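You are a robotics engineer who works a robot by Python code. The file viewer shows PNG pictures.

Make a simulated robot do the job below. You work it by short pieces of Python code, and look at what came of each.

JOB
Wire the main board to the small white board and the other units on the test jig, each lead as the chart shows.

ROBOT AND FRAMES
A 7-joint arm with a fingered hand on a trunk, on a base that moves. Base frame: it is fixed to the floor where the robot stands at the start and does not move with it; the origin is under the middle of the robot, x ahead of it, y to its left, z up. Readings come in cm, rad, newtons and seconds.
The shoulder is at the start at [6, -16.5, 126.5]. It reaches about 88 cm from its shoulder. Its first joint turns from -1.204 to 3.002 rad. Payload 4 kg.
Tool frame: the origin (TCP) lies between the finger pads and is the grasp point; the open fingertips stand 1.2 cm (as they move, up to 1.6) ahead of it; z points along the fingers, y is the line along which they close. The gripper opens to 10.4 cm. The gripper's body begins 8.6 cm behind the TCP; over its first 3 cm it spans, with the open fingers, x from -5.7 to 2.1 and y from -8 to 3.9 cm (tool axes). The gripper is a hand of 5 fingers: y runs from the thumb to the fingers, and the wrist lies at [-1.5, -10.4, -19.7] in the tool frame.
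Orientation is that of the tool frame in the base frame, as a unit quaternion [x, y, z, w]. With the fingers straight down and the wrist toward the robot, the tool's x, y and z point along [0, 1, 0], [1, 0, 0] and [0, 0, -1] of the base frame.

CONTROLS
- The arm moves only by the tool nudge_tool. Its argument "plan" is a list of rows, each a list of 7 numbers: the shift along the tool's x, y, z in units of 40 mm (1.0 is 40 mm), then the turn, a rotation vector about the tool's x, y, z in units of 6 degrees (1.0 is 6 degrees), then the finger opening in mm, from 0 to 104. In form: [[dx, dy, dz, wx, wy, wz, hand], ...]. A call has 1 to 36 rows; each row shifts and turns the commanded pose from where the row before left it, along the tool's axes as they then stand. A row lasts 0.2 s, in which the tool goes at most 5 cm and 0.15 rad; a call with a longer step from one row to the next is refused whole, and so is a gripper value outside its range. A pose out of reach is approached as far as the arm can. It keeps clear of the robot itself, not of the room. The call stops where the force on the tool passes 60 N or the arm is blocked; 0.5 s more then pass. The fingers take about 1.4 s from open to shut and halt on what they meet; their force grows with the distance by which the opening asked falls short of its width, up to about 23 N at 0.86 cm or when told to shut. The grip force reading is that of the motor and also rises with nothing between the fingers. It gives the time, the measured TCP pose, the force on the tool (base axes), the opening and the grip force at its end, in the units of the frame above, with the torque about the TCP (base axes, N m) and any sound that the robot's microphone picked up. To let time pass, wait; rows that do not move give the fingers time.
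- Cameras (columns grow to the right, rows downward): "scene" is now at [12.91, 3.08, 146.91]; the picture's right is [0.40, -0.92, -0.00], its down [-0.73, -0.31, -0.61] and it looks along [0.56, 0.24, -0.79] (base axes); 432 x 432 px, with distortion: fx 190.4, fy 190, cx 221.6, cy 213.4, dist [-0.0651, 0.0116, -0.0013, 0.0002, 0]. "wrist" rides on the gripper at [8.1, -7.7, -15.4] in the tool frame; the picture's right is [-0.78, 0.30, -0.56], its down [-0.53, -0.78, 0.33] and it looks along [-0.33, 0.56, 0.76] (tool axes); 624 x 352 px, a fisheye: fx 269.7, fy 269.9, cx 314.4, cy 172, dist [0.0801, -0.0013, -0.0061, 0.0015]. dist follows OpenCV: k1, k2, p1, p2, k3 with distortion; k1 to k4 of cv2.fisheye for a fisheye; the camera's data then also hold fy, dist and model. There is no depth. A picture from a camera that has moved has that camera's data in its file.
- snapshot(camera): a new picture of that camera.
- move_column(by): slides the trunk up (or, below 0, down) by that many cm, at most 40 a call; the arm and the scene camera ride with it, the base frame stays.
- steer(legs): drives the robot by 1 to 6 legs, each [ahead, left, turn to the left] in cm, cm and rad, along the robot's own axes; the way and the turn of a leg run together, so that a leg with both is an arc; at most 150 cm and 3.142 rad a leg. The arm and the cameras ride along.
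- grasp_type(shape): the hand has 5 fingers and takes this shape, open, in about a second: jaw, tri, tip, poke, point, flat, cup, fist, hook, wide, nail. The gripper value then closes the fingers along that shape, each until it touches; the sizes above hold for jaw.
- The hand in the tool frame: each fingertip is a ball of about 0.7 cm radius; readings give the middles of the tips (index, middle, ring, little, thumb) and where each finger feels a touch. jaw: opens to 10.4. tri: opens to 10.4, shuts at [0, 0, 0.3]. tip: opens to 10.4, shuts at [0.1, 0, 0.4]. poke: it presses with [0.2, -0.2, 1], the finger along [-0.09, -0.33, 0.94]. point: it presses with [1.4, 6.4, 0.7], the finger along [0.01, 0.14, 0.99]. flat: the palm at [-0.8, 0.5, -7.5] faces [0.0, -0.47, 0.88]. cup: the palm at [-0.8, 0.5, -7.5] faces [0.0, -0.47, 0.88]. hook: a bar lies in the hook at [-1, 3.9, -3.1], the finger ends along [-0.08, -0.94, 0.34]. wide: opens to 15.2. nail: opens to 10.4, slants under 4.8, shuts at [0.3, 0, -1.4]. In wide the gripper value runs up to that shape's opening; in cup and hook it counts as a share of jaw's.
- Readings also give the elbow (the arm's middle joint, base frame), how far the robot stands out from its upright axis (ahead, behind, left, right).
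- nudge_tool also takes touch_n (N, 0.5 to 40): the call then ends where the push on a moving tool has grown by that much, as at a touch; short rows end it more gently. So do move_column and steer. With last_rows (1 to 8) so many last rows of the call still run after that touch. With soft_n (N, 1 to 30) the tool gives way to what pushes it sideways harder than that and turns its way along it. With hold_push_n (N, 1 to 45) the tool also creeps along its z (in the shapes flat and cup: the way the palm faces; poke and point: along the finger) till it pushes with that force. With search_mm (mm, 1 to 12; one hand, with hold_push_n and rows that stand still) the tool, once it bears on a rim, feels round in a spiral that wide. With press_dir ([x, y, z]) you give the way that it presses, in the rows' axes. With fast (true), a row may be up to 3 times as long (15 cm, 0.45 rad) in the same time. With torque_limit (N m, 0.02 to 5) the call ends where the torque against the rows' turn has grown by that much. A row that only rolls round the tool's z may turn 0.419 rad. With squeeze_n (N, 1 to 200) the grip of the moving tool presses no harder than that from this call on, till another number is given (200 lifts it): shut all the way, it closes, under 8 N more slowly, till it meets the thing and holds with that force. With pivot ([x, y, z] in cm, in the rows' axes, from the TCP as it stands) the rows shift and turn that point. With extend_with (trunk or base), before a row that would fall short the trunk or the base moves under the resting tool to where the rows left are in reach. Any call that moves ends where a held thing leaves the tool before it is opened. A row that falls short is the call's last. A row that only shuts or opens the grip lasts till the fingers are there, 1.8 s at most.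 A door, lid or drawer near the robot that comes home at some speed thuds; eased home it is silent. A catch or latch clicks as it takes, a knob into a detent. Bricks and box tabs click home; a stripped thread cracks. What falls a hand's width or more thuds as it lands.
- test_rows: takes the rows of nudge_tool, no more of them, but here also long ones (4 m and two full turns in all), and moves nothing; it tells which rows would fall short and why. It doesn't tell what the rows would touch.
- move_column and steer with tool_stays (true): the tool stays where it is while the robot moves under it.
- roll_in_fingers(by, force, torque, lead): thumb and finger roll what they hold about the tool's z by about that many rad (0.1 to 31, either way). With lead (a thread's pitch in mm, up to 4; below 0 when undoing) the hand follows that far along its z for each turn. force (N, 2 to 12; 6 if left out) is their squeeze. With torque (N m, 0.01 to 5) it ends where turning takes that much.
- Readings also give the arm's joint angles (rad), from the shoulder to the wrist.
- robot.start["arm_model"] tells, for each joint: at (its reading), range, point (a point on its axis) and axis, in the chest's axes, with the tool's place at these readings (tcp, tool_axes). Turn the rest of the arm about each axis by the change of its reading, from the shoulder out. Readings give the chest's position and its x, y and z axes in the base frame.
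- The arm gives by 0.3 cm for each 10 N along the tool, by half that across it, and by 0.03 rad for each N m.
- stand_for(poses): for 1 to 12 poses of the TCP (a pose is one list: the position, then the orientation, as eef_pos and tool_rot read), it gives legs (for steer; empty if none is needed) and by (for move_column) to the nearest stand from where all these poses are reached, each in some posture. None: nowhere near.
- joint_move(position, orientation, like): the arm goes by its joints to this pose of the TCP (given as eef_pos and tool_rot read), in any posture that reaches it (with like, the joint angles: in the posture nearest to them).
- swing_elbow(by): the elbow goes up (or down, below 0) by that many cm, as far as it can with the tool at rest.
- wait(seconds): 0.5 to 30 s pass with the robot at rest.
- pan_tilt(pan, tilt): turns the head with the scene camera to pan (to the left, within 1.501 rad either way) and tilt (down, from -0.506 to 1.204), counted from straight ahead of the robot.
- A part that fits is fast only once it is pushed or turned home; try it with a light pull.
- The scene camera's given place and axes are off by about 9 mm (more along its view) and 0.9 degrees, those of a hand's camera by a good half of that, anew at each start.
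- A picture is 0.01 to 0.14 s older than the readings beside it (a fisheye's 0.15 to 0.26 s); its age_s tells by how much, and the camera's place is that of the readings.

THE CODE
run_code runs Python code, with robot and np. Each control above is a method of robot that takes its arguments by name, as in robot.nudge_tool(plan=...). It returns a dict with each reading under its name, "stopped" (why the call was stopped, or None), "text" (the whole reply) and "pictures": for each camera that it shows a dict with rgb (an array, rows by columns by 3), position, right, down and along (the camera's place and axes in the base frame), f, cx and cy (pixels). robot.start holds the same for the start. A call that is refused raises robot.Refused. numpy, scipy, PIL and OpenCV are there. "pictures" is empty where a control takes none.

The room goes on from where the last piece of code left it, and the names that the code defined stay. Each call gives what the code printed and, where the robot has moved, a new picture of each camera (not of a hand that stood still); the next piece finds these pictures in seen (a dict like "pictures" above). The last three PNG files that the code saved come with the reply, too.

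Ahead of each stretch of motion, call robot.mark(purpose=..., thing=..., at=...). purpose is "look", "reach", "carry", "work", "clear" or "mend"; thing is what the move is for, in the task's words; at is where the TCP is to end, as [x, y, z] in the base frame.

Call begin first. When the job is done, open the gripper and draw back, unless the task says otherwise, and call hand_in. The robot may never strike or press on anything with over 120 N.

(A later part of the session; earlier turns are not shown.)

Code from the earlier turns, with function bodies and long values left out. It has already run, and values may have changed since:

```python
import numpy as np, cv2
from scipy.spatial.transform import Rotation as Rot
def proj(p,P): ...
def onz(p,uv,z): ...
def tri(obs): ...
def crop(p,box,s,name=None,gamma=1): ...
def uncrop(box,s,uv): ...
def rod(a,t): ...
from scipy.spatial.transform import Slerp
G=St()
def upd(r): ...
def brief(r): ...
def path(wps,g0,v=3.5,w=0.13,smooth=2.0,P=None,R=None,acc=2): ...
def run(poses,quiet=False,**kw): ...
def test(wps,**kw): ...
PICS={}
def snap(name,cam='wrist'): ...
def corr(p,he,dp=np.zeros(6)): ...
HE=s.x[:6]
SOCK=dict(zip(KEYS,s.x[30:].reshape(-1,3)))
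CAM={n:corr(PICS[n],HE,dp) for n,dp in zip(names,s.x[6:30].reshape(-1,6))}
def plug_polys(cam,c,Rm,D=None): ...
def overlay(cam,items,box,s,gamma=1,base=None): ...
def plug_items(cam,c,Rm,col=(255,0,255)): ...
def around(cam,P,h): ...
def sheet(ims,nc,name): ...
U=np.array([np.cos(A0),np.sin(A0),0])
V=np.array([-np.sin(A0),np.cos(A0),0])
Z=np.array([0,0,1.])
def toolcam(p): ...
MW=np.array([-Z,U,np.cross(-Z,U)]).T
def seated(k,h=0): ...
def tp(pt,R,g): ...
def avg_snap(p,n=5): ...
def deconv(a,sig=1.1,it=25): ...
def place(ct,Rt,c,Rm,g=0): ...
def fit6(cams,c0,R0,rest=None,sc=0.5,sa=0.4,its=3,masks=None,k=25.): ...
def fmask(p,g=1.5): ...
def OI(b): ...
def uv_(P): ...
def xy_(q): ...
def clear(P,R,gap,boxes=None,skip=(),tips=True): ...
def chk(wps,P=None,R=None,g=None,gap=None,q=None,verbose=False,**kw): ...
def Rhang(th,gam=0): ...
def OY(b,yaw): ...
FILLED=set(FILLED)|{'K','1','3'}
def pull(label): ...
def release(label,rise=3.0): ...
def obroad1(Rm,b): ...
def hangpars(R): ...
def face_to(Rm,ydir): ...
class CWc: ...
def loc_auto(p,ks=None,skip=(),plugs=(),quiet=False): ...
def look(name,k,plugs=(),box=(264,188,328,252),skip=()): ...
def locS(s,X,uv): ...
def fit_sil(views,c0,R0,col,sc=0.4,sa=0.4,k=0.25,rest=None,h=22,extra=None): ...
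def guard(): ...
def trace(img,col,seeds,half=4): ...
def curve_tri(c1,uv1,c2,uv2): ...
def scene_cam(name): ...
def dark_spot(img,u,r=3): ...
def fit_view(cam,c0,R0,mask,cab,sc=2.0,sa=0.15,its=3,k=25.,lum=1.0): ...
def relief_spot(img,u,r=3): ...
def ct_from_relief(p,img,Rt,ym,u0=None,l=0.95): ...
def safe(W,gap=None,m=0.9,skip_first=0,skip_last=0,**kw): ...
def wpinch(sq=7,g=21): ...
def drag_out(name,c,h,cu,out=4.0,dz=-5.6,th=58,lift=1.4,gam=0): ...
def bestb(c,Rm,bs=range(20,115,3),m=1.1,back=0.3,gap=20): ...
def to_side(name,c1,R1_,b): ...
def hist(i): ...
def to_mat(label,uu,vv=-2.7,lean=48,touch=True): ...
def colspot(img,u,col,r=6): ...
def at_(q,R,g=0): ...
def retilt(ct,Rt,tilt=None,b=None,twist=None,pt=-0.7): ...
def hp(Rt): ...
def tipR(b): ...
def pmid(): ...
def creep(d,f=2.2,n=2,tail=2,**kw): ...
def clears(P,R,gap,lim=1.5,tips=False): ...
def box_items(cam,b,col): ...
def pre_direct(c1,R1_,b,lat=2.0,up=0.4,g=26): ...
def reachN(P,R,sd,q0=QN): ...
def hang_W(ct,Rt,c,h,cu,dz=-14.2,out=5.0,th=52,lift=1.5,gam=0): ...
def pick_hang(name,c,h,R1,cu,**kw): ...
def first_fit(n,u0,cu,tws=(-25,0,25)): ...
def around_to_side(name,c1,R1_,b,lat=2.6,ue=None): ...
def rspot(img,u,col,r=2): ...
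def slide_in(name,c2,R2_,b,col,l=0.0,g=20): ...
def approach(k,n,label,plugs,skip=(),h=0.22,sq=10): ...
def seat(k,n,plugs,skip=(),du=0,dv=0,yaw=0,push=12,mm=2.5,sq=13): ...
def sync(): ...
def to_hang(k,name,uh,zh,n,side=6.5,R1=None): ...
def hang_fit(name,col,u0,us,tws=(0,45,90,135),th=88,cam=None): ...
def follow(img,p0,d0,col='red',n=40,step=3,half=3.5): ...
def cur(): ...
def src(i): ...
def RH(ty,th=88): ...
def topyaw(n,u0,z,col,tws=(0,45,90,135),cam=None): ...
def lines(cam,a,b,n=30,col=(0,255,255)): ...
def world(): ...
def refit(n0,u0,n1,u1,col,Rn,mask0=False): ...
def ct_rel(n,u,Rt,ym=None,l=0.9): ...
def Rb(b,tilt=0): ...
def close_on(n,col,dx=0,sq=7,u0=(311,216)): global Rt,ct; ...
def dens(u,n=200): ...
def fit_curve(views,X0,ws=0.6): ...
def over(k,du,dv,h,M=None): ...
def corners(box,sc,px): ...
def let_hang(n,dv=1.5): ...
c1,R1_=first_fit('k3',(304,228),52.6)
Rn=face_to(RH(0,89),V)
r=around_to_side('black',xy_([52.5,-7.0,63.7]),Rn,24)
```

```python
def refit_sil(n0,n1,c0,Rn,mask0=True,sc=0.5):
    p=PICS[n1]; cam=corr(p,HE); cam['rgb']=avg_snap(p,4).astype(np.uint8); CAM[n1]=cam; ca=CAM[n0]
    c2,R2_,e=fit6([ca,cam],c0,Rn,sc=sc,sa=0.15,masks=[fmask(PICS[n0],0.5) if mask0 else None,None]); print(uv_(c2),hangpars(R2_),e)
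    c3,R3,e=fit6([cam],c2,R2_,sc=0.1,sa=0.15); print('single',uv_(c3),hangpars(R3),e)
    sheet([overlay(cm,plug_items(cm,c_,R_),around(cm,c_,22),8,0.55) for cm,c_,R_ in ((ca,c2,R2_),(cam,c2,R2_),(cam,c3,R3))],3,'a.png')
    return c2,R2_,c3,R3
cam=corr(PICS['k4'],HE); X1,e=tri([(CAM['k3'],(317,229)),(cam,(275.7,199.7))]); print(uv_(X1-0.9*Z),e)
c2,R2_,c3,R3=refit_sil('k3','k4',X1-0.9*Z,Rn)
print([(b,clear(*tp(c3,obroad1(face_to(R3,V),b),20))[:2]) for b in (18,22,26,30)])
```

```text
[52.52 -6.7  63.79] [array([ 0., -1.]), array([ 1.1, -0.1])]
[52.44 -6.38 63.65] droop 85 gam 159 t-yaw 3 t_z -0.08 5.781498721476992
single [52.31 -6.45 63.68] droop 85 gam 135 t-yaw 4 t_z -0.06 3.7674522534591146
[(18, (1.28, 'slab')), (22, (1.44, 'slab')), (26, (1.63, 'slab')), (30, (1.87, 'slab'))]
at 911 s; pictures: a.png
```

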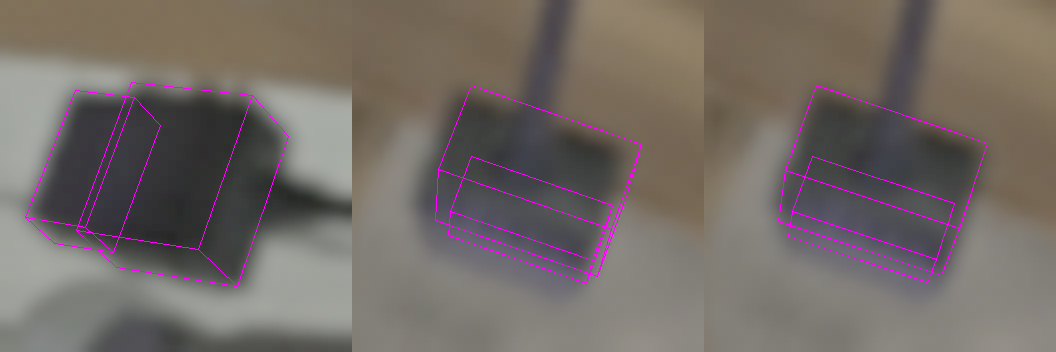

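```python
c2=xy_([52.4,-6.66,63.75]); R2_=face_to(RH(2,89),V); Rg=obroad1(R2_,22); wv=U
W=[tp(c2+1.3*wv,Rg,22),tp(c2+0.08*Z,Rg,20)]; ps=safe(W,m=1.0,v=1.0,smooth=1)
if ps:
    r=run(ps,touch_n=4); p=snap('tmp'); p=snap('k5'); sync(); ct=G.R.inv().apply(c2-G.P); Rt=G.R.inv().as_matrix()@R2_; print(ct)
    def grip_im2(p,ct,Rt,gamma=0.5):
        tc=toolcam(p); d_=deconv(avg_snap(p,4),it=8); box=(278,190,338,250)
        sheet([overlay(p,[((255,0,255),uv) for l,uv in plug_polys(tc,ct,Rt) if l>1]+[((0,255,255),proj(tc,[ct-0.9*Rt[:,0]]))],box,10,gamma,base=d_),crop(d_,box,10,gamma=gamma)],2,'a.png')
    grip_im2(p,ct,Rt)
```

```text
rows 5 clear [1.34, 1.24, 1.16, 1.12, 1.1] every row is in reach OK
t 912.4 | eef_pos [52.98, -3.96, 64.23] | tool_rot [-0.04, 0.981, -0.02, -0.188] | wrist_force [0.2, 0.2, -0.4] | wrist_torque [0.03, 0.01, -0.01] | finger_gap 2.07 | grip_force 0.1 | joint angles [-0.274, -0.052, -0.408, 1.257, -0.047, -0.321, 0.426] | elbow [75.02, -36.45, 100.41]
   >> None ["joints allow a turn about the tool's z of: [0.0, -5.585]"]
   err [0.16 0.14 0.04] [-0.37 -0.27  0.25]
[ 0.14 -0.19  0.58]
at 912 s; pictures: scene, wrist, a.png
```

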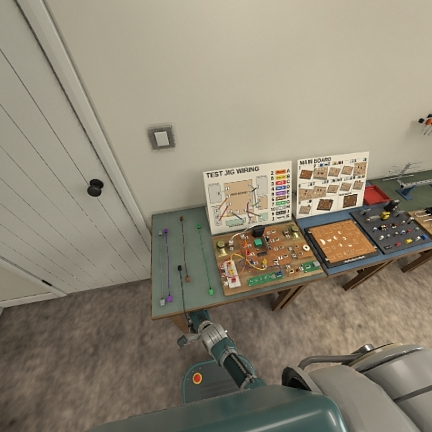

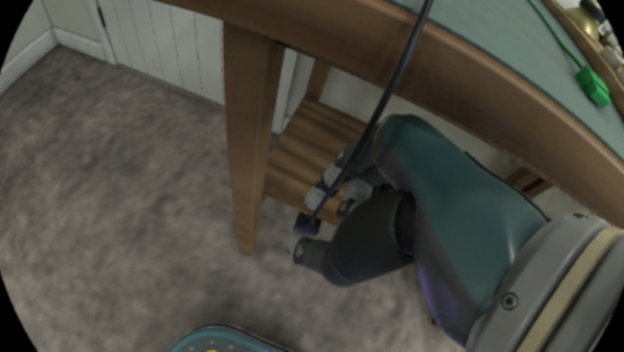

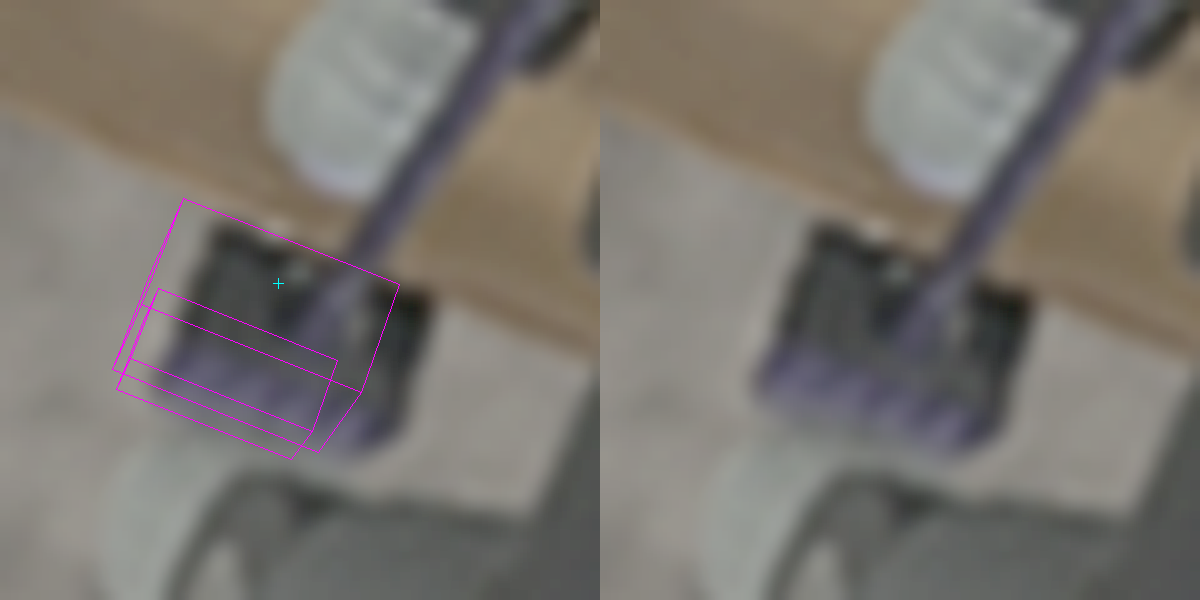

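```python
Rt=Rb(22)
r=upd(robot.nudge_tool(plan=[[-0.1/4,-0.08/4,0,0,0,0,20],[0,0,0,0,0,0,0]],squeeze_n=7)); G.g=0; brief(r); print(r['fingertips'])
p=snap('tmp'); p=snap('k6'); ct,pp=ct_rel('k6',(308.5,218.5),Rt); print(ct,pp,hp(tipR(22))); grip_im2(p,ct,Rt)
```

```text
t 914.1 | eef_pos [52.98, -4.11, 64.29] | tool_rot [-0.04, 0.981, -0.02, -0.188] | wrist_force [-0.2, 0.2, -0.6] | wrist_torque [-0.01, -0.01, 0.03] | finger_gap 0.49 | grip_force 6.7 | joint angles [-0.271, -0.037, -0.429, 1.257, -0.07, -0.319, 0.471] | elbow [75.48, -36.28, 100.58]
   >> None ['touch: [[0.12, 0.32, 0.39], -, -, -, [0.0, -0.71, 0.34]]', "joints allow a turn about the tool's z of: [0.0, -5.585]"]
[[0.13, 0.81, 0.33], [-0.91, -0.4, -5.21], [-2.51, -0.69, -5.98], [-3.59, -0.7, -6.59], [-0.03, -1.17, 0.29]]
[-0.04 -0.18  0.45] [-0.16 -0.03  0.  ] b 22.0 tilt 0.5 twist 5.4
at 914 s; pictures: scene, wrist, a.png
```

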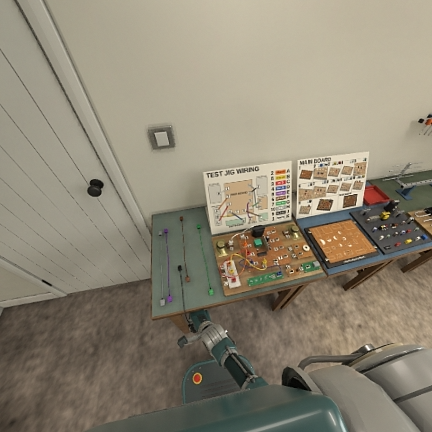

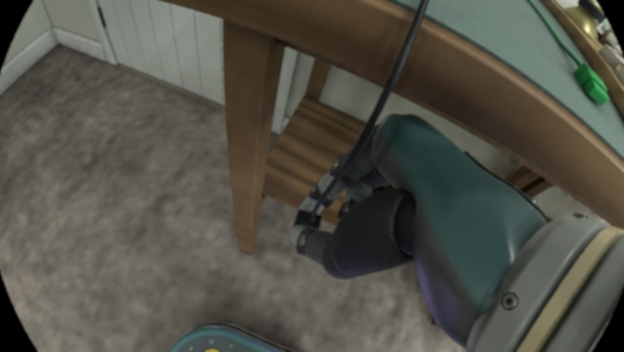

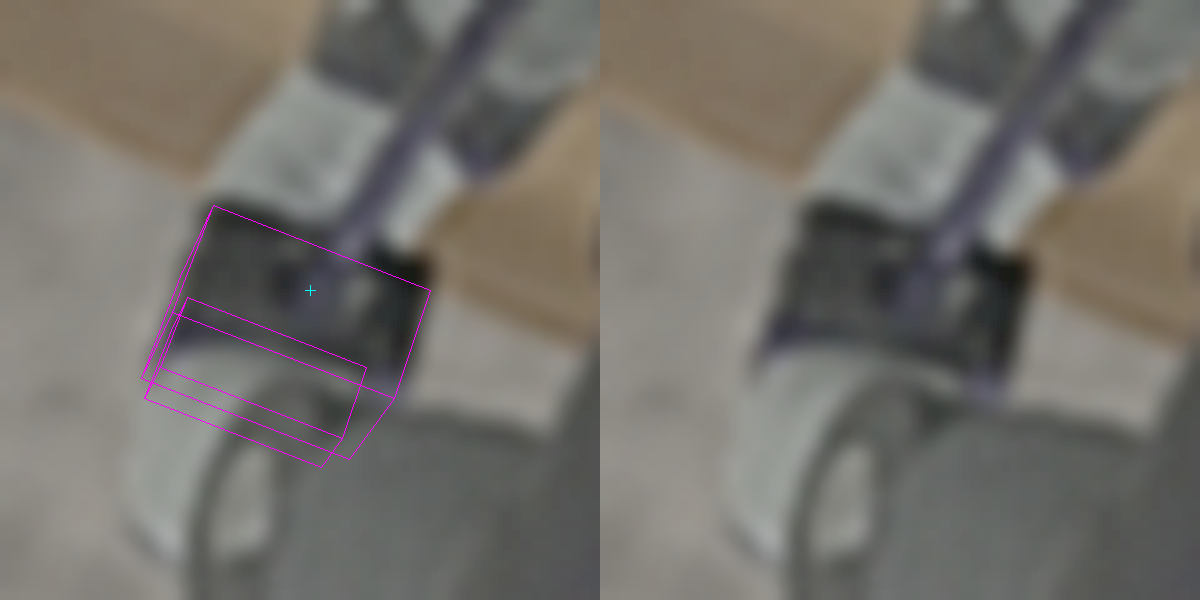

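```python
k='9'; sync(); Rt=retilt(ct,Rt,tilt=-2,twist=7)[1]; ct=np.array([-0.04,-0.18,0.48])
for top in ((55,-16,101),(54,-15,100),(53,-14,100),(53,-14,97)):
    W=[(G.P-3*V+0.6*Z,G.R,0),(xy_([53.5,-13,78]),OI(28),0),(xy_(top),OI(33),0),(xy_([66,-17,top[2]-4]),OI(33),0),(xy_([80,-16,92]),OI(33),0),at_([96.5,-12,90],OI(30))]
    ps=safe(W,gap=7,v=3.0,m=1.0,acc=3); chk(W,gap=7)
    if ps: break
```

```text
rows 31 clear [1.11, 1.46, 1.68, 2.35, 3.11, 3.87, 4.97, 6.93, 9, 9, 9, 9, 9, 9, 9, 9, 9, 9, 9, 9, 9, 9, 9, 9, 9, 9, 9, 9, 9, 9, 9] would fall short: row 14, 15, 16, 28 (row 14: joint 4 at its end (1 is at the shoulder); short by 2.1 cm and 0.0 rad; another posture of the arm reaches the last pose; with extend_with the robot looks NOT RUN
rows 26 clear [1.26, 1.32, 2.21, 3.11, 3.99, 5.54, 8.09, 9, 9, 9, 9, 9, 9, 9, 9, 9, 9, 9, 9, 9, 9, 9, 9, 9, 9, 9] min (1.26, 'slab', [0.7, 1.2, -8.5]) arm (8.3, 'slab') ik 5.41 margin 0.05 q [-0.67  0.49  0.69  1.85  1.49 -1.17 -0.45]
rows 31 clear [1.11, 1.46, 1.67, 2.34, 3.1, 3.86, 4.9, 6.79, 8.97, 9, 9, 9, 9, 9, 9, 9, 9, 9, 9, 9, 9, 9, 9, 9, 9, 9, 9, 9, 9, 9, 9] would fall short: row 14, 15, 16, 17 (row 14: joint 4 at its end (1 is at the shoulder); short by 1.2 cm and 0.0 rad; another posture of the arm reaches the last pose; with extend_with the robot looks NOT RUN
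rows 26 clear [1.26, 1.32, 2.2, 3.1, 3.97, 5.44, 7.91, 9, 9, 9, 9, 9, 9, 9, 9, 9, 9, 9, 9, 9, 9, 9, 9, 9, 9, 9] min (1.26, 'slab', [0.7, 1.2, -8.5]) arm (8.3, 'slab') ik 4.27 margin 0.05 q [-0.66  0.48  0.69  1.85  1.48 -1.18 -0.46]
rows 32 clear [1.11, 1.46, 1.67, 2.29, 3.07, 3.78, 4.69, 6.4, 8.48, 9, 9, 9, 9, 9, 9, 9, 9, 9, 9, 9, 9, 9, 9, 9, 9, 9, 9, 9, 9, 9, 9, 9] would fall short: row 15, 16, 17, 18, 19 (row 15: joint 4 at its end (1 is at the shoulder); short by 1.7 cm and 0.0 rad; another posture of the arm reaches the last pose; with extend_with the robot l NOT RUN
rows 27 clear [1.25, 1.32, 2.15, 3.06, 3.87, 5.11, 7.36, 9, 9, 9, 9, 9, 9, 9, 9, 9, 9, 9, 9, 9, 9, 9, 9, 9, 9, 9, 9] min (1.25, 'slab', [0.7, 1.2, -8.5]) arm (8.3, 'slab') ik 4.03 margin 0.05 q [ 1.31  1.77 -2.33  1.85  0.23  0.33  1.47]
rows 30 clear [1.11, 1.46, 1.68, 2.35, 3.11, 3.88, 4.93, 6.8, 8.88, 9, 9, 9, 9, 9, 9, 9, 9, 9, 9, 9, 9, 9, 9, 9, 9, 9, 9, 9, 9, 9] every row is in reach OK
rows 26 clear [1.25, 1.32, 2.15, 3.06, 3.87, 5.1, 7.34, 9, 9, 9, 9, 9, 9, 9, 9, 9, 9, 9, 9, 9, 9, 9, 9, 9, 9, 9] min (1.25, 'slab', [0.7, 1.2, -8.5]) arm (8.3, 'slab') ik 1.37 margin 0.05 q [-0.58  0.4   0.74  1.85  1.41 -1.29 -0.47]
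at 914 s; pictures: scene, wrist
```

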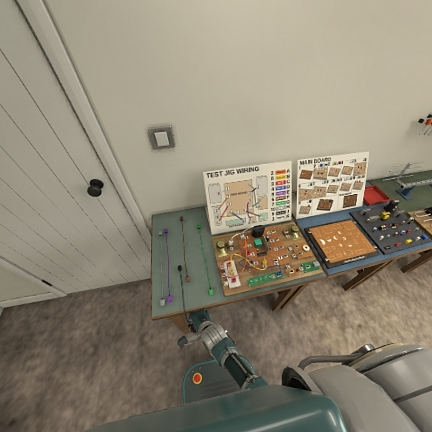

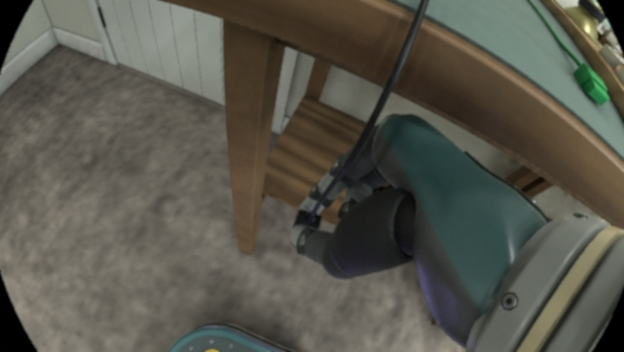

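```python
robot.mark(purpose="carry",thing="black lead, near plug, to socket 9",at=place(ct,Rt,seated(k,1.4),MW)[0].tolist())
r=run(ps,touch_n=8); print(r['fingertips']); r=upd(robot.wait(seconds=1.0)); p=snap('tmp'); p=snap('k7'); s=snap('sk7','scene'); sheet([crop(p,(200,120,400,330),4,gamma=0.6),crop(s,(150,240,330,360),6,gamma=0.7)],2,'a.png')
```

```text
t 946.4 | eef_pos [97.13, -7.58, 90.27] | tool_rot [-0.021, 0.966, -0.002, -0.257] | wrist_force [0.7, 0.8, -0.2] | wrist_torque [0.02, 0.0, -0.02] | finger_gap 0.48 | grip_force 6.9 | joint angles [-0.874, 0.691, 0.579, 1.873, 1.684, -0.869, -0.459] | elbow [100.34, -47.29, 115.84]
   >> None ['touch: [[0.11, 0.27, 0.43], -, -, -, [0.03, -0.64, 0.31]]', "joints allow a turn about the tool's z of: [2.967, -2.793]"]
   err [-0.02 -0.32 -0.17] [ 0.41 -0.19 -0.31]
[[0.13, 0.81, 0.33], [-0.92, -0.26, -5.86], [-2.59, -0.42, -6.64], [-3.67, -0.5, -6.96], [-0.03, -1.17, 0.29]]
at 947 s; pictures: scene, wrist
```

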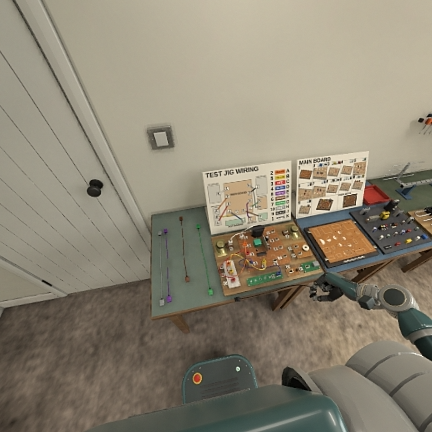

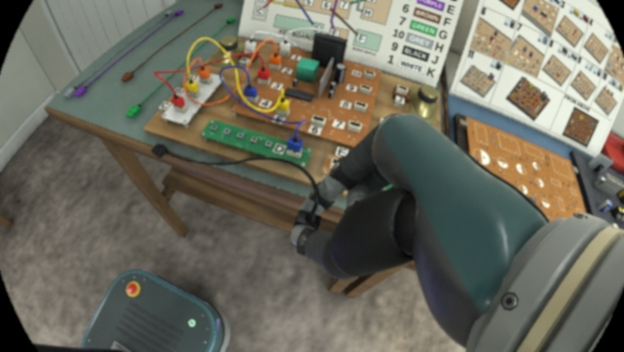

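```python
sync(); s=scene_cam('sk7'); print(uv_(onz(s,[(237.5,298.5)],78.5)))
for q_ in ((98,-18.5,92),(99,-17,92),(100,-16,91)):
    W=[at_(q_,OI(30)),at_([98.5,-13,90],OI(30)),at_([98,-9.5,89],OI(30))]; ps=safe(W,gap=7,v=1.5,acc=2,smooth=0.8); chk(W)
    if ps: break
if ps:
    r=run(ps,touch_n=5); r=upd(robot.wait(seconds=1.0)); p=snap('tmp'); p=snap('k8'); s=snap('sk8','scene'); sheet([crop(p,(200,120,400,330),4,gamma=0.6),crop(s,(220,240,340,360),7,gamma=0.7)],2,'b.png')
```

```text
scene shift [-0.4 -0.6]
[[73.6  -4.63 78.5 ]]
rows 13 clear [9, 9, 9, 9, 9, 9, 9, 9, 9, 9, 9, 9, 9] every row is in reach OK
rows 7 clear [9, 9, 9, 9, 9, 9, 9] min (9, '', 0) arm (24.6, 'switch') ik 0.0 margin 0.17 q [-0.76  0.75  0.51  1.76  1.69 -0.88 -0.46]
t 954.0 | eef_pos [98.55, -4.54, 89.5] | tool_rot [-0.024, 0.965, -0.011, -0.262] | wrist_force [0.1, 0.8, -1.2] | wrist_torque [0.02, 0.0, -0.01] | finger_gap 0.48 | grip_force 7.2 | joint angles [-0.646, 0.616, 0.59, 1.768, 1.552, -1.068, -0.436] | elbow [98.29, -43.74, 110.71]
   >> None ['touch: [[0.15, 0.3, 0.48], -, -, -, [-0.06, -0.65, 0.29]]', "joints allow a turn about the tool's z of: [3.142, -2.618]"]
   err [0.02 0.16 0.06] [-0.51  0.37  0.29]
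at 955 s; pictures: scene, wrist, b.png
```

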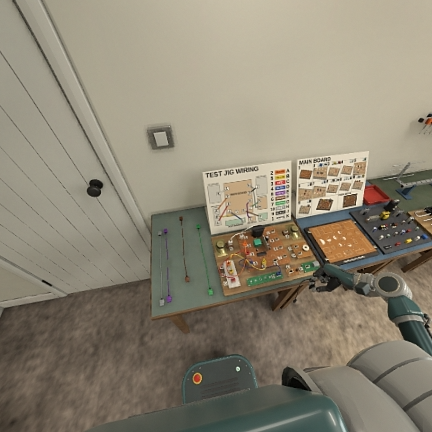

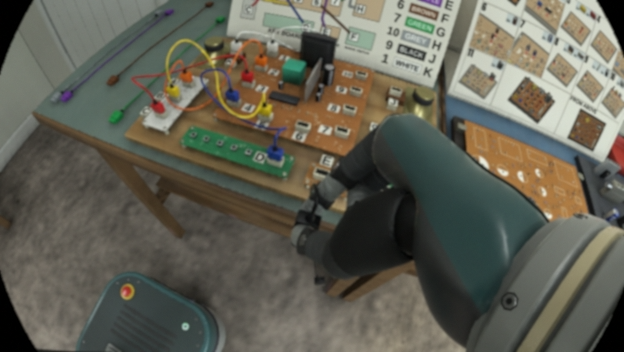

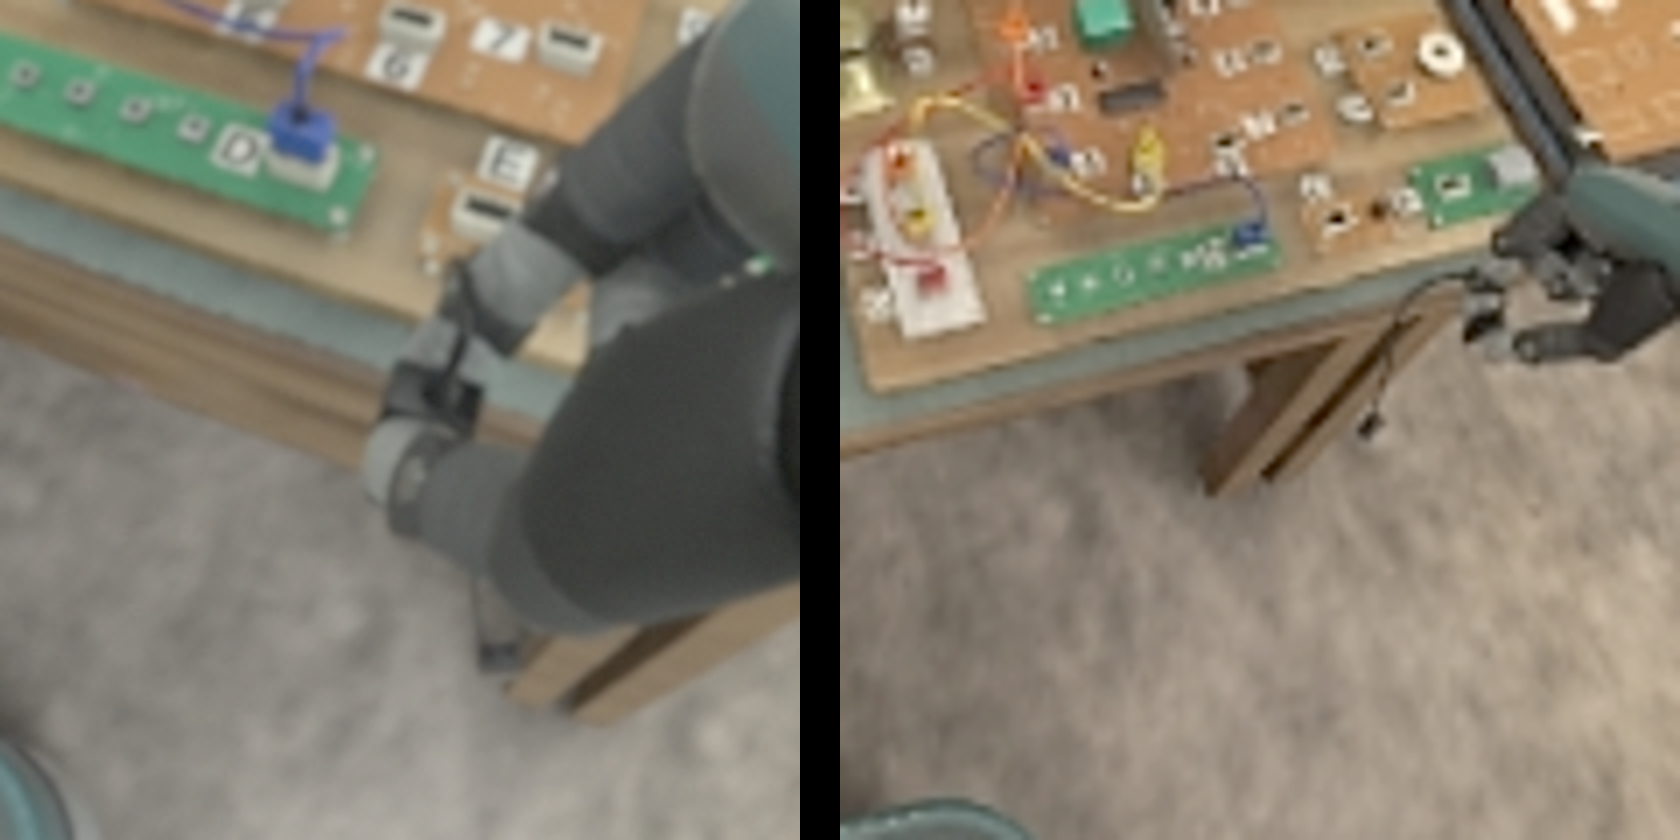

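```python
hv=place(ct,Rt,seated(k,0.71+0.6),MW); RA=hv[1]
W=[at_([98,-4,86.5],OI(28)),at_([98,4,84.8],RA),at_([97.9,12.5,84.0],RA),hv]
ps=safe(W,gap=7,v=1.8,acc=3,m=0.9,smooth=1.5); chk(W,gap=7)
if ps:
    r=run(ps,touch_n=5); print(r['fingertips']); p=snap('tmp'); p=look('k9',k,plugs=[],box=(272,192,336,256)); s=snap('sk9','scene'); crop(s,(250,250,330,320),12,'b.png',gamma=0.7)
```

```text
rows 18 clear [9, 8.84, 7.5, 5.98, 4.72, 4.04, 3.54, 3.15, 2.98, 2.99, 2.71, 2.39, 2.45, 2.04, 1.74, 1.64, 1.33, 1.2] every row is in reach OK
rows 10 clear [9, 6.93, 4.6, 3.48, 3.05, 2.82, 2.37, 1.79, 1.56, 1.2] min (1.2, 'S9', [0.0, -1.2, 0.4]) arm (13.3, 'switch') ik 0.0 margin 0.54 q [ 0.22  0.56  0.07  1.15  1.08 -0.88 -0.29]
t 969.8 | eef_pos [97.36, 21.42, 83.73] | tool_rot [0.034, 0.981, 0.026, -0.19] | wrist_force [0.2, 0.5, -0.5] | wrist_torque [-0.01, -0.02, -0.03] | finger_gap 0.48 | grip_force 6.9 | joint angles [0.202, 0.579, 0.051, 1.176, 1.101, -0.869, -0.271] | elbow [96.29, -21.02, 106.23]
   >> None ['touch: [[0.14, 0.22, 0.34], -, -, -, [-0.03, -0.61, 0.3]]', "joints allow a turn about the tool's z of: [2.269, -0.873]"]
   err [0.25 0.11 0.13] [ 0.18 -0.01 -0.08]
[[0.13, 0.81, 0.33], [-0.92, -0.26, -5.86], [-2.59, -0.42, -6.64], [-3.67, -0.5, -6.96], [-0.03, -1.17, 0.29]]
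loc d [-0.01  0.06 -0.03] {'10': 0.0, 'G': 0.0}
nose [0.23 0.08 0.58] pinch over socket [0.19 0.06 2.15]
at 970 s; pictures: scene, wrist, a.png, b.png
```

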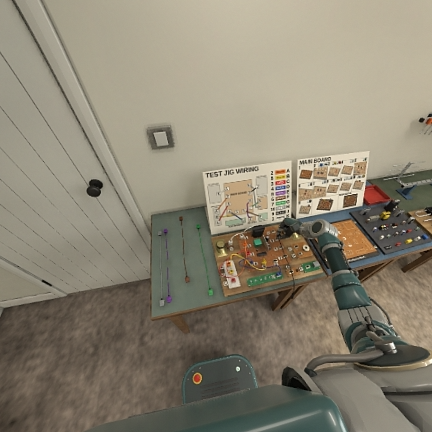

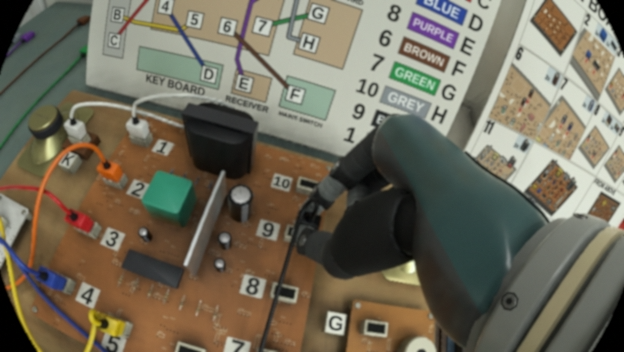

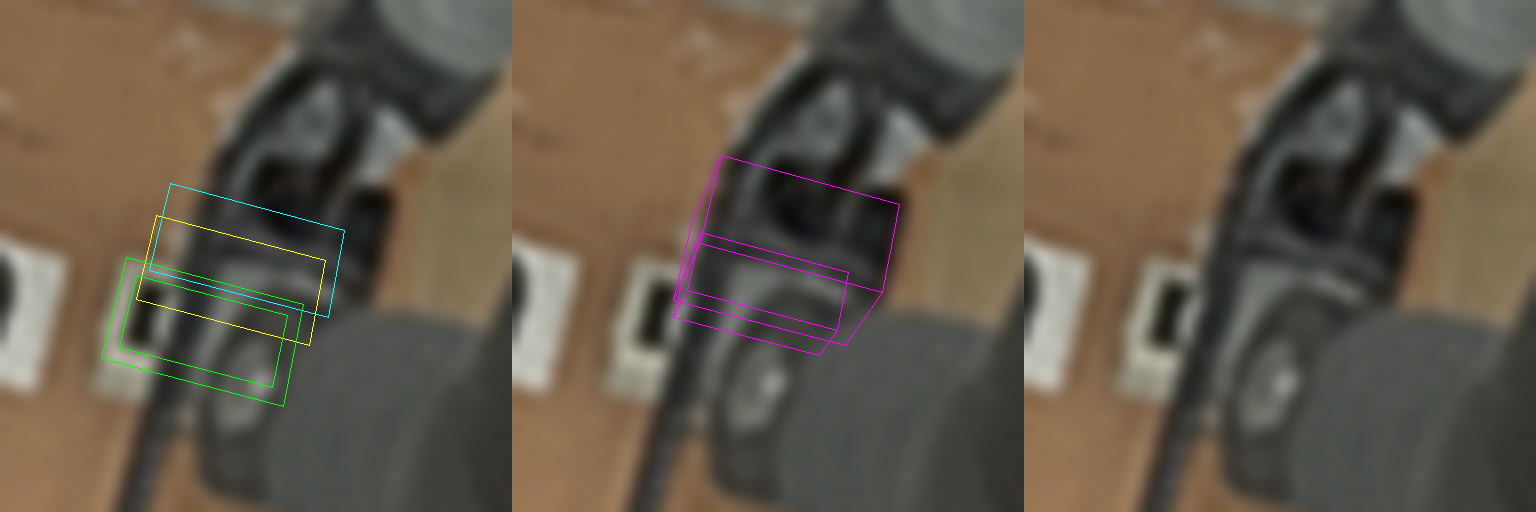

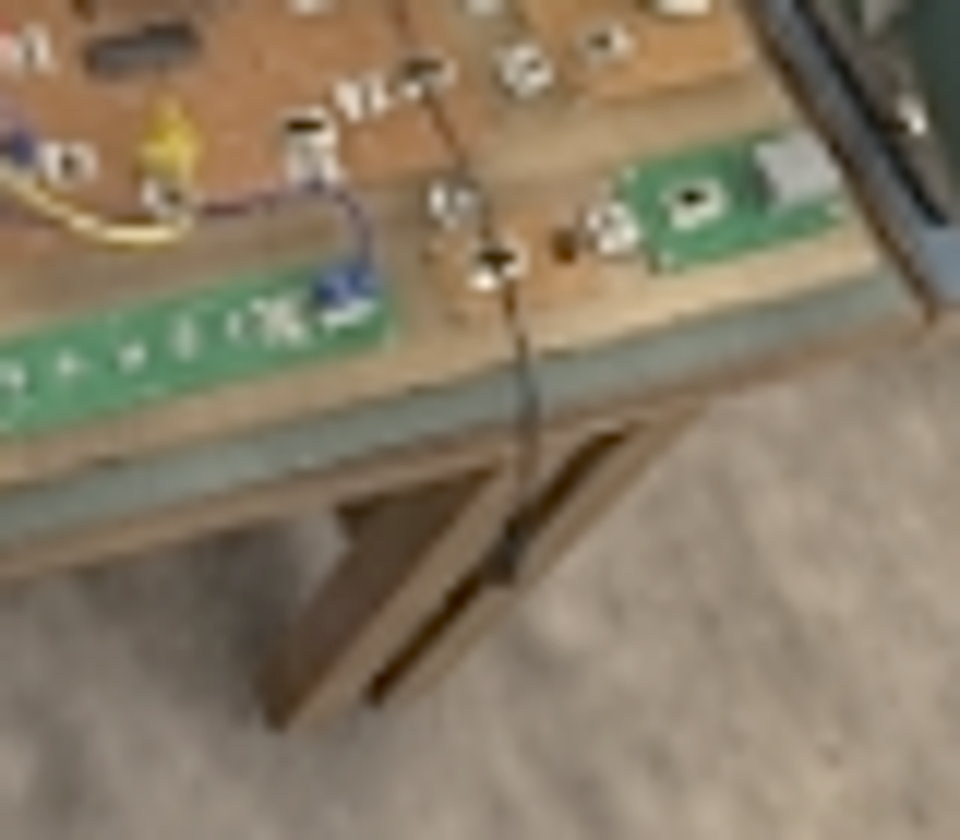

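```python
ct=np.array([-0.05,-0.16,0.47]); p=approach(k,'k10',"black lead, plug into socket 9",[],h=0.22)
```

```text
t 970.5 | eef_pos [96.86, 21.25, 83.22] | tool_rot [0.034, 0.981, 0.021, -0.19] | wrist_force [-0.5, -0.6, 0.5] | wrist_torque [-0.01, -0.02, 0.01] | finger_gap 0.42 | grip_force 9.7 | joint angles [0.206, 0.576, 0.044, 1.171, 1.094, -0.871, -0.265] | elbow [96.27, -21.15, 106.12]
   >> None ['touch: [[0.2, 0.26, 0.43], -, -, -, [0.12, -0.56, 0.32]]', "joints allow a turn about the tool's z of: [2.269, -0.873]"]
   err [-0.24 -0.04  0.  ] [-0.38  0.01  0.03]
[[0.13, 0.75, 0.32], [-0.9, -0.38, -5.84], [-2.59, -0.42, -6.64], [-3.67, -0.5, -6.96], [0.01, -1.14, 0.34]]
loc d [ 0.05 -0.01  0.17] {'10': 0.2, 'G': 0.2}
nose [0.01 0.   0.46] pinch over socket [-0.15  0.03  2.01]
at 971 s; pictures: scene, wrist, a.png
```

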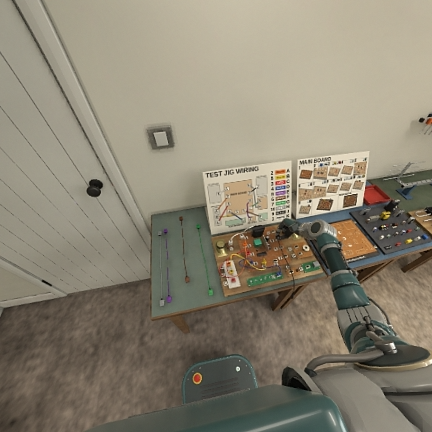

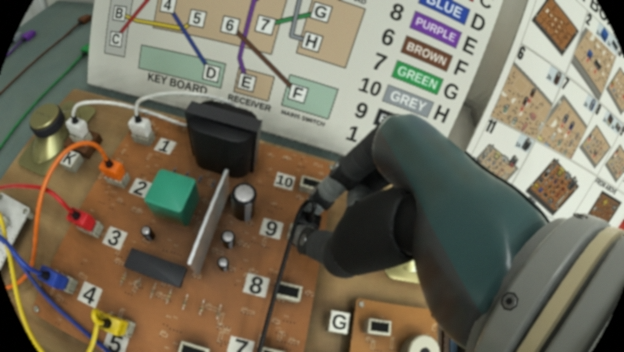

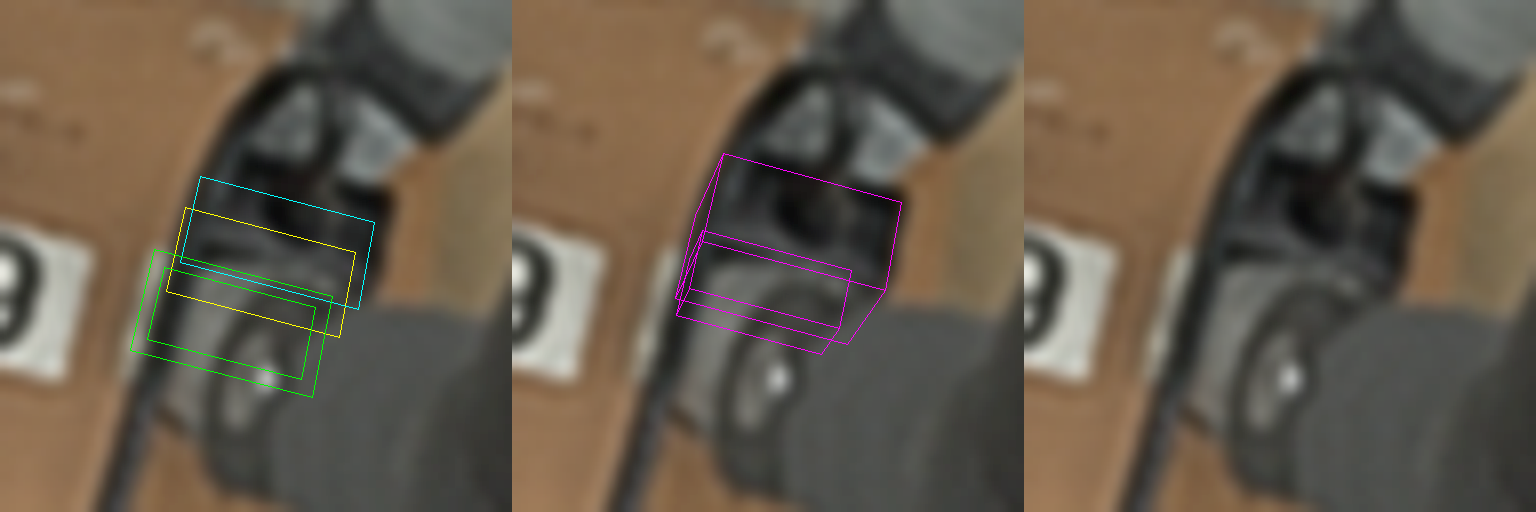

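```python
ok=seat(k,'k11',[],du=0.0,dv=0.0,yaw=-1); print(ok)
```

```text
down [97.03, 21.22, 82.57] [-0.5, -0.9, 2.3] False
t 978.0 | eef_pos [97.13, 21.35, 81.9] | tool_rot [0.044, 0.979, 0.022, -0.196] | wrist_force [-0.2, -0.5, 2.5] | wrist_torque [-0.03, -0.02, 0.02] | finger_gap 0.37 | grip_force 13.3 | joint angles [0.223, 0.559, 0.045, 1.107, 1.117, -0.846, -0.307] | elbow [95.64, -20.4, 105.84]
   >> stopped in row 6: it sank and bears again, or is held from two sides; the commanded pose is now the measured one ['mean force: [1.26, -1.46, 5.6]', 'touch: [[0.31, 0.32, 0.34], -, -, -, [0.19, -0.7, 0.35]]', "joints allow a turn about the tool's z of: [2.269, -0.698]", 'the tool went since the first touch: [0.09, 0.08, -0.63]', 'heard: snap', 'stopped in row 6: it sank and bears again, or is held from two sides; the commanded pose is now the measured one']
[[0.48, 0.58, 0.45], [-0.9, -0.38, -5.84], [-2.59, -0.42, -6.64], [-3.67, -0.5, -6.96], [0.21, -1.2, 0.34]]
loc d [ 0.14  0.12 -0.02] {'10': 0.0, 'G': 0.1}
nose [ 0.17  0.03 -1.1 ] pinch over socket [-0.04  0.03  0.52]
True
at 978 s; pictures: scene, wrist, a.png
```

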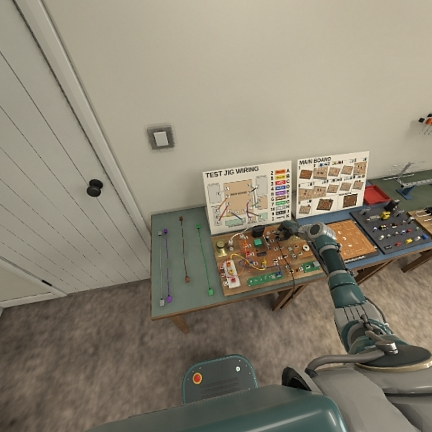

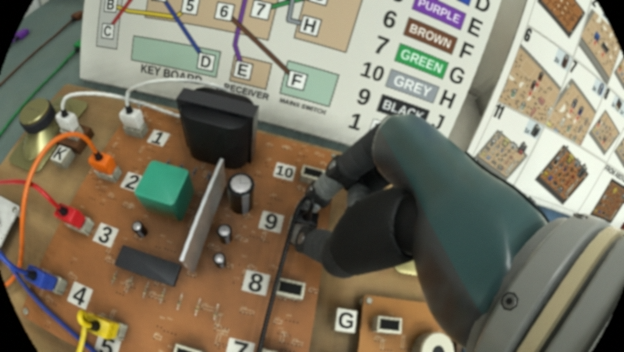

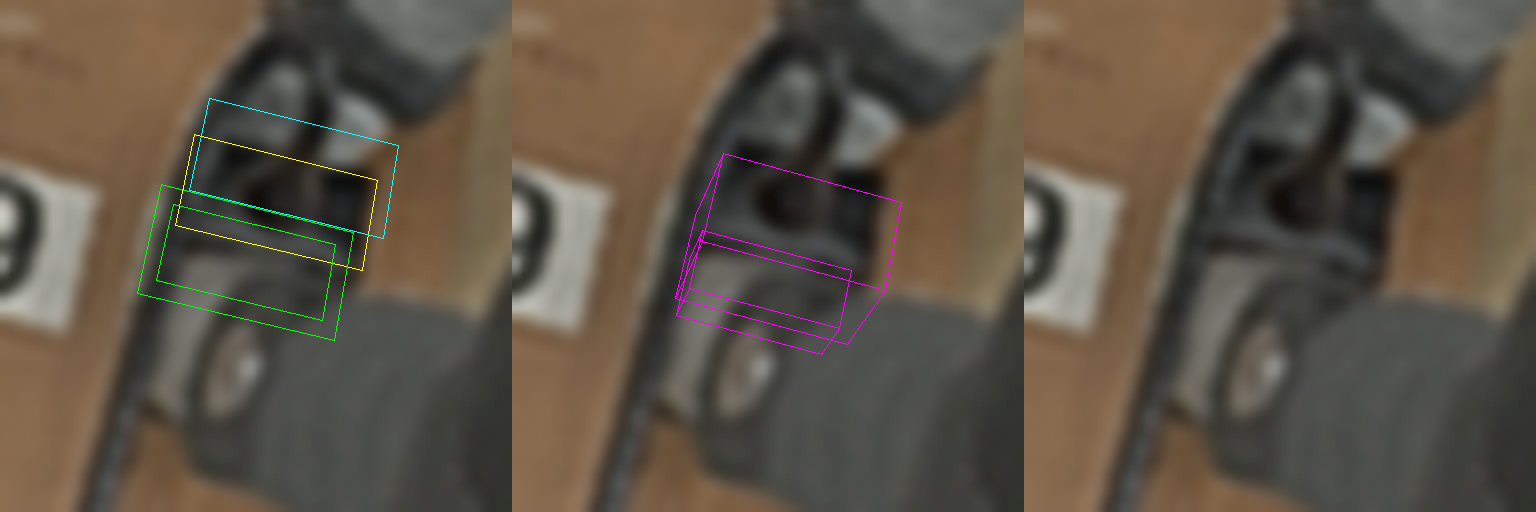

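```python
FILLED.add(k); sync(); r=pull('black lead, plug in socket 9')
held=r['wrist_force'][2]<-2; sync(); q=uv_(G.P); R1=OY(25,-70); sl=Slerp([0,1],Rot.concatenate([G.R,R1]))
W=[(G.P+1.5*Z+1.2*U,sl(0.03),16),(xy_([q[0]+4.5,q[1]-2,87.5]),sl(0.15),20),(xy_([102.5,2,89]),sl(0.55),24),(xy_([101.5,-10,86]),sl(0.95),26),(xy_([100,-11.5,81.5]),R1,26)]
G.g=15; ps=safe(W,m=1.0,skip_first=3,smooth=2); chk(W); G.g=0
if ps and held:
    r=run(release('black lead, plug in socket 9'),quiet=True)
    robot.mark(purpose="reach",thing="black lead, free plug",at=xy_([97,-7,75]).tolist())
    r=run(ps,touch_n=6); p=snap('tmp'); p=snap('k12'); s=snap('sk12','scene'); sheet([crop(p,(180,120,380,320),4,gamma=0.6),crop(s,(260,255,340,335),10,gamma=0.7)],2,'a.png')
```

```text
t 979.2 | eef_pos [97.27, 21.14, 82.01] | tool_rot [0.044, 0.98, 0.022, -0.194] | wrist_force [0.7, 1.7, -7.5] | wrist_torque [-0.03, -0.04, -0.01] | finger_gap 0.16 | grip_force 13.2 | joint angles [0.211, 0.562, 0.049, 1.127, 1.108, -0.848, -0.291] | elbow [95.67, -20.9, 105.76]
   >> None ['touch: [[0.54, 0.4, 0.52], -, -, -, [0.38, -0.57, 0.33]]', "joints allow a turn about the tool's z of: [2.269, -0.698]"]
rows 13 clear [0.03, 1.3, 3.96, 5.71, 6.03, 6.24, 5.84, 5.42, 5.36, 6.87, 7.0, 6.46, 6.33] every row is in reach OK
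rows 13 clear [0.03, 1.3, 3.96, 5.71, 6.03, 6.24, 5.84, 5.42, 5.36, 6.87, 7.0, 6.46, 6.33] min (0.03, 'S9', [0.0, -1.6, 0.4]) arm (12.4, 'switch') ik 0.0 margin 0.27 q [-0.53 -0.13  0.66  1.97  0.21 -0.72  0.68]
t 997.1 | eef_pos [100.26, -6.72, 81.61] | tool_rot [0.538, 0.814, 0.12, -0.183] | wrist_force [0.1, -0.2, -0.2] | wrist_torque [-0.02, 0.0, 0.02] | finger_gap 2.36 | grip_force 0.1 | joint angles [-0.668, 0.099, 0.473, 1.981, 0.063, -0.684, 1.101] | elbow [82.05, -48.52, 106.18]
   >> None ["joints allow a turn about the tool's z of: [4.189, -5.411]"]
   err [-0.17  0.07  0.11] [0.23 0.19 0.4 ]
at 997 s; pictures: scene, wrist, a.png
```

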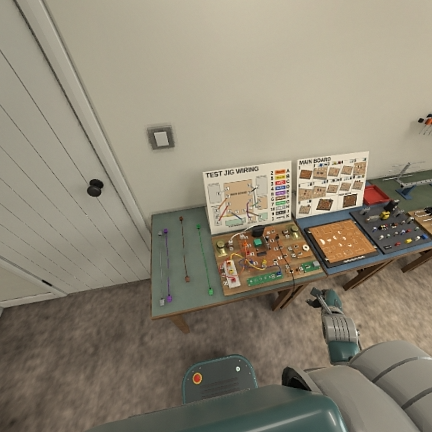

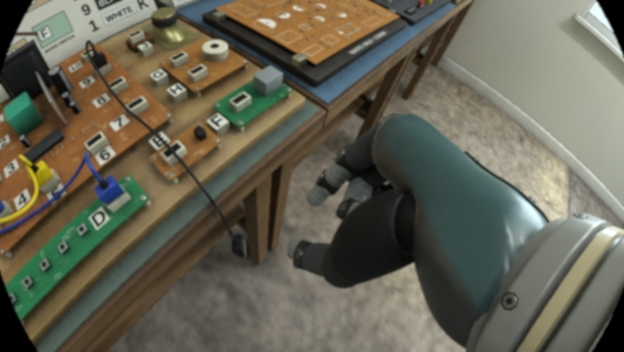

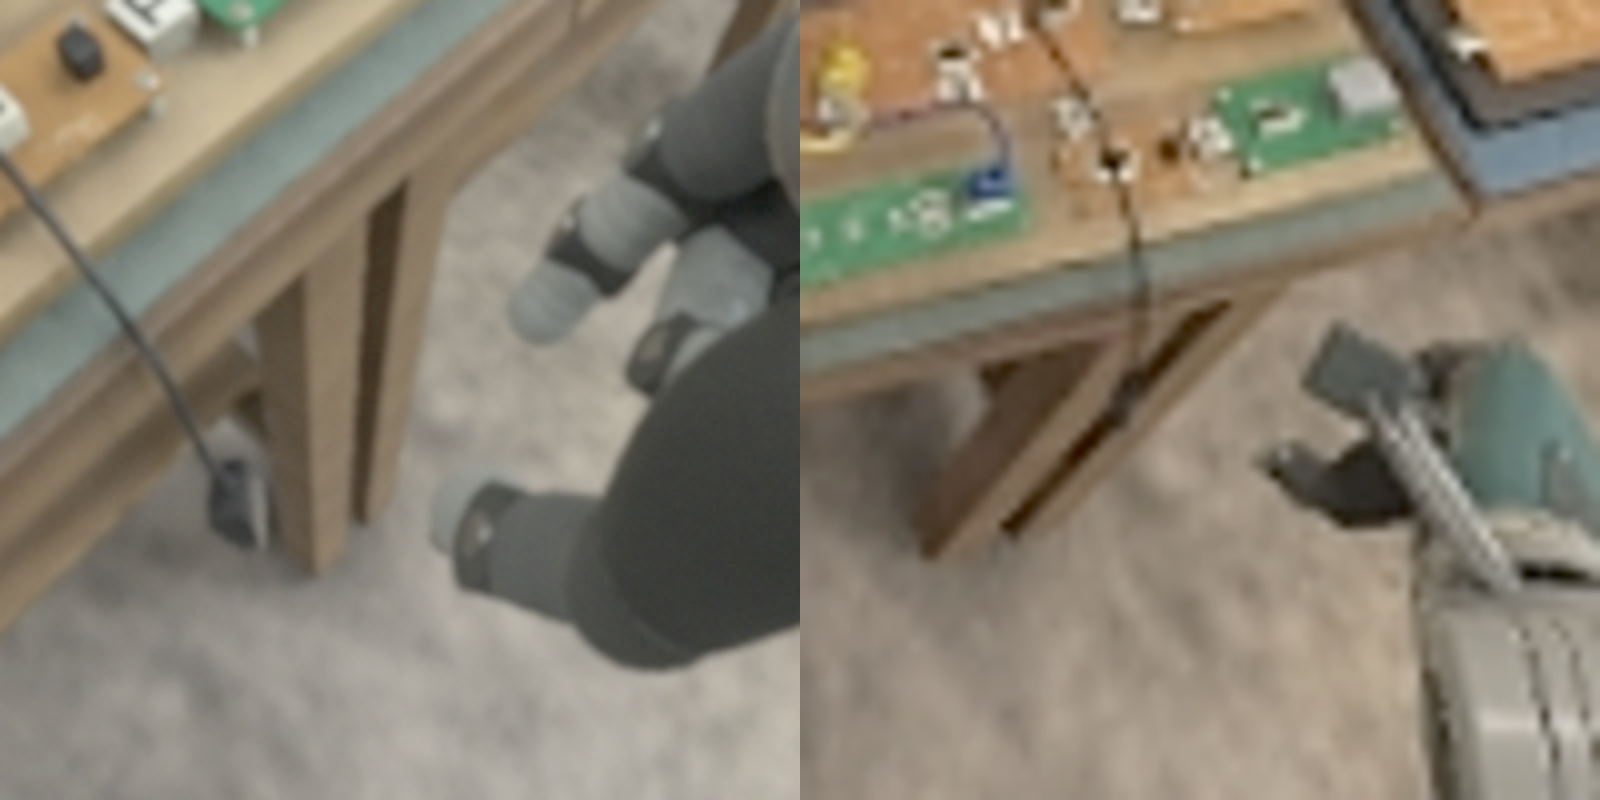

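```python
p=PICS['k12']; cam=loc_auto(p,skip=['E','7','8']); cam['rgb']=avg_snap(p,5).astype(np.uint8); CAM['k12']=cam; s=scene_cam('sk12'); CAM['sk12']=s
X,e=tri([(cam,(239,245.5)),(s,(292.3,295.0))]); print(uv_(X),e)
ua=[(176,154),(190,173),(205,192),(217,207),(227,224),(233,236)]; ub=uncrop((260,255,340,335),10,[(315,165),(325,210),(335,250),(341,290),(343,330),(338,365),(330,385)])
print(uv_(curve_tri(cam,np.array(ua,float),s,ub)).round(1))
ims=[]; res=[]
for th in (55,70,85):
    R0=Rhang(th); R0=rod(R0[:,0],np.radians(-45))@R0
    c_,R_,e=fit6([cam],X,R0,sc=0.2,sa=0.25); res.append((e,c_,R_)); print(th,uv_(c_),hangpars(R_),round(e,2)); ims.append(overlay(cam,plug_items(cam,c_,R_),around(cam,X,18),10,0.5))
sheet(ims+[crop(deconv(cam['rgb'].astype(float),it=10),around(cam,X,18),10,gamma=0.5)],4,'a.png')
```

```text
loc d [ 0.01 -0.21  0.02] {'6': 0.1, 'F': 0.1, 'H': 0.1}
scene shift [-0.4 -0.4]
[96.81 -7.21 73.67] [array([-0.2, -0.3]), array([0. , 0.1])]
[[97.2 -0.4 81.3]
 [97.1 -2.1 80.5]
 [97.1 -3.8 79.6]
 [97.1 -4.8 78.2]
 [97.  -6.  76.8]
 [96.8 -6.6 75.1]]
55 [96.87 -7.27 73.66] droop 72 gam -99 t-yaw 44 t_z 0.18 4.4
70 [96.89 -7.25 73.55] droop 74 gam -110 t-yaw 45 t_z 0.13 4.07
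85 [96.86 -7.29 73.63] droop 73 gam -104 t-yaw 45 t_z 0.15 3.35
at 997 s; pictures: a.png
```

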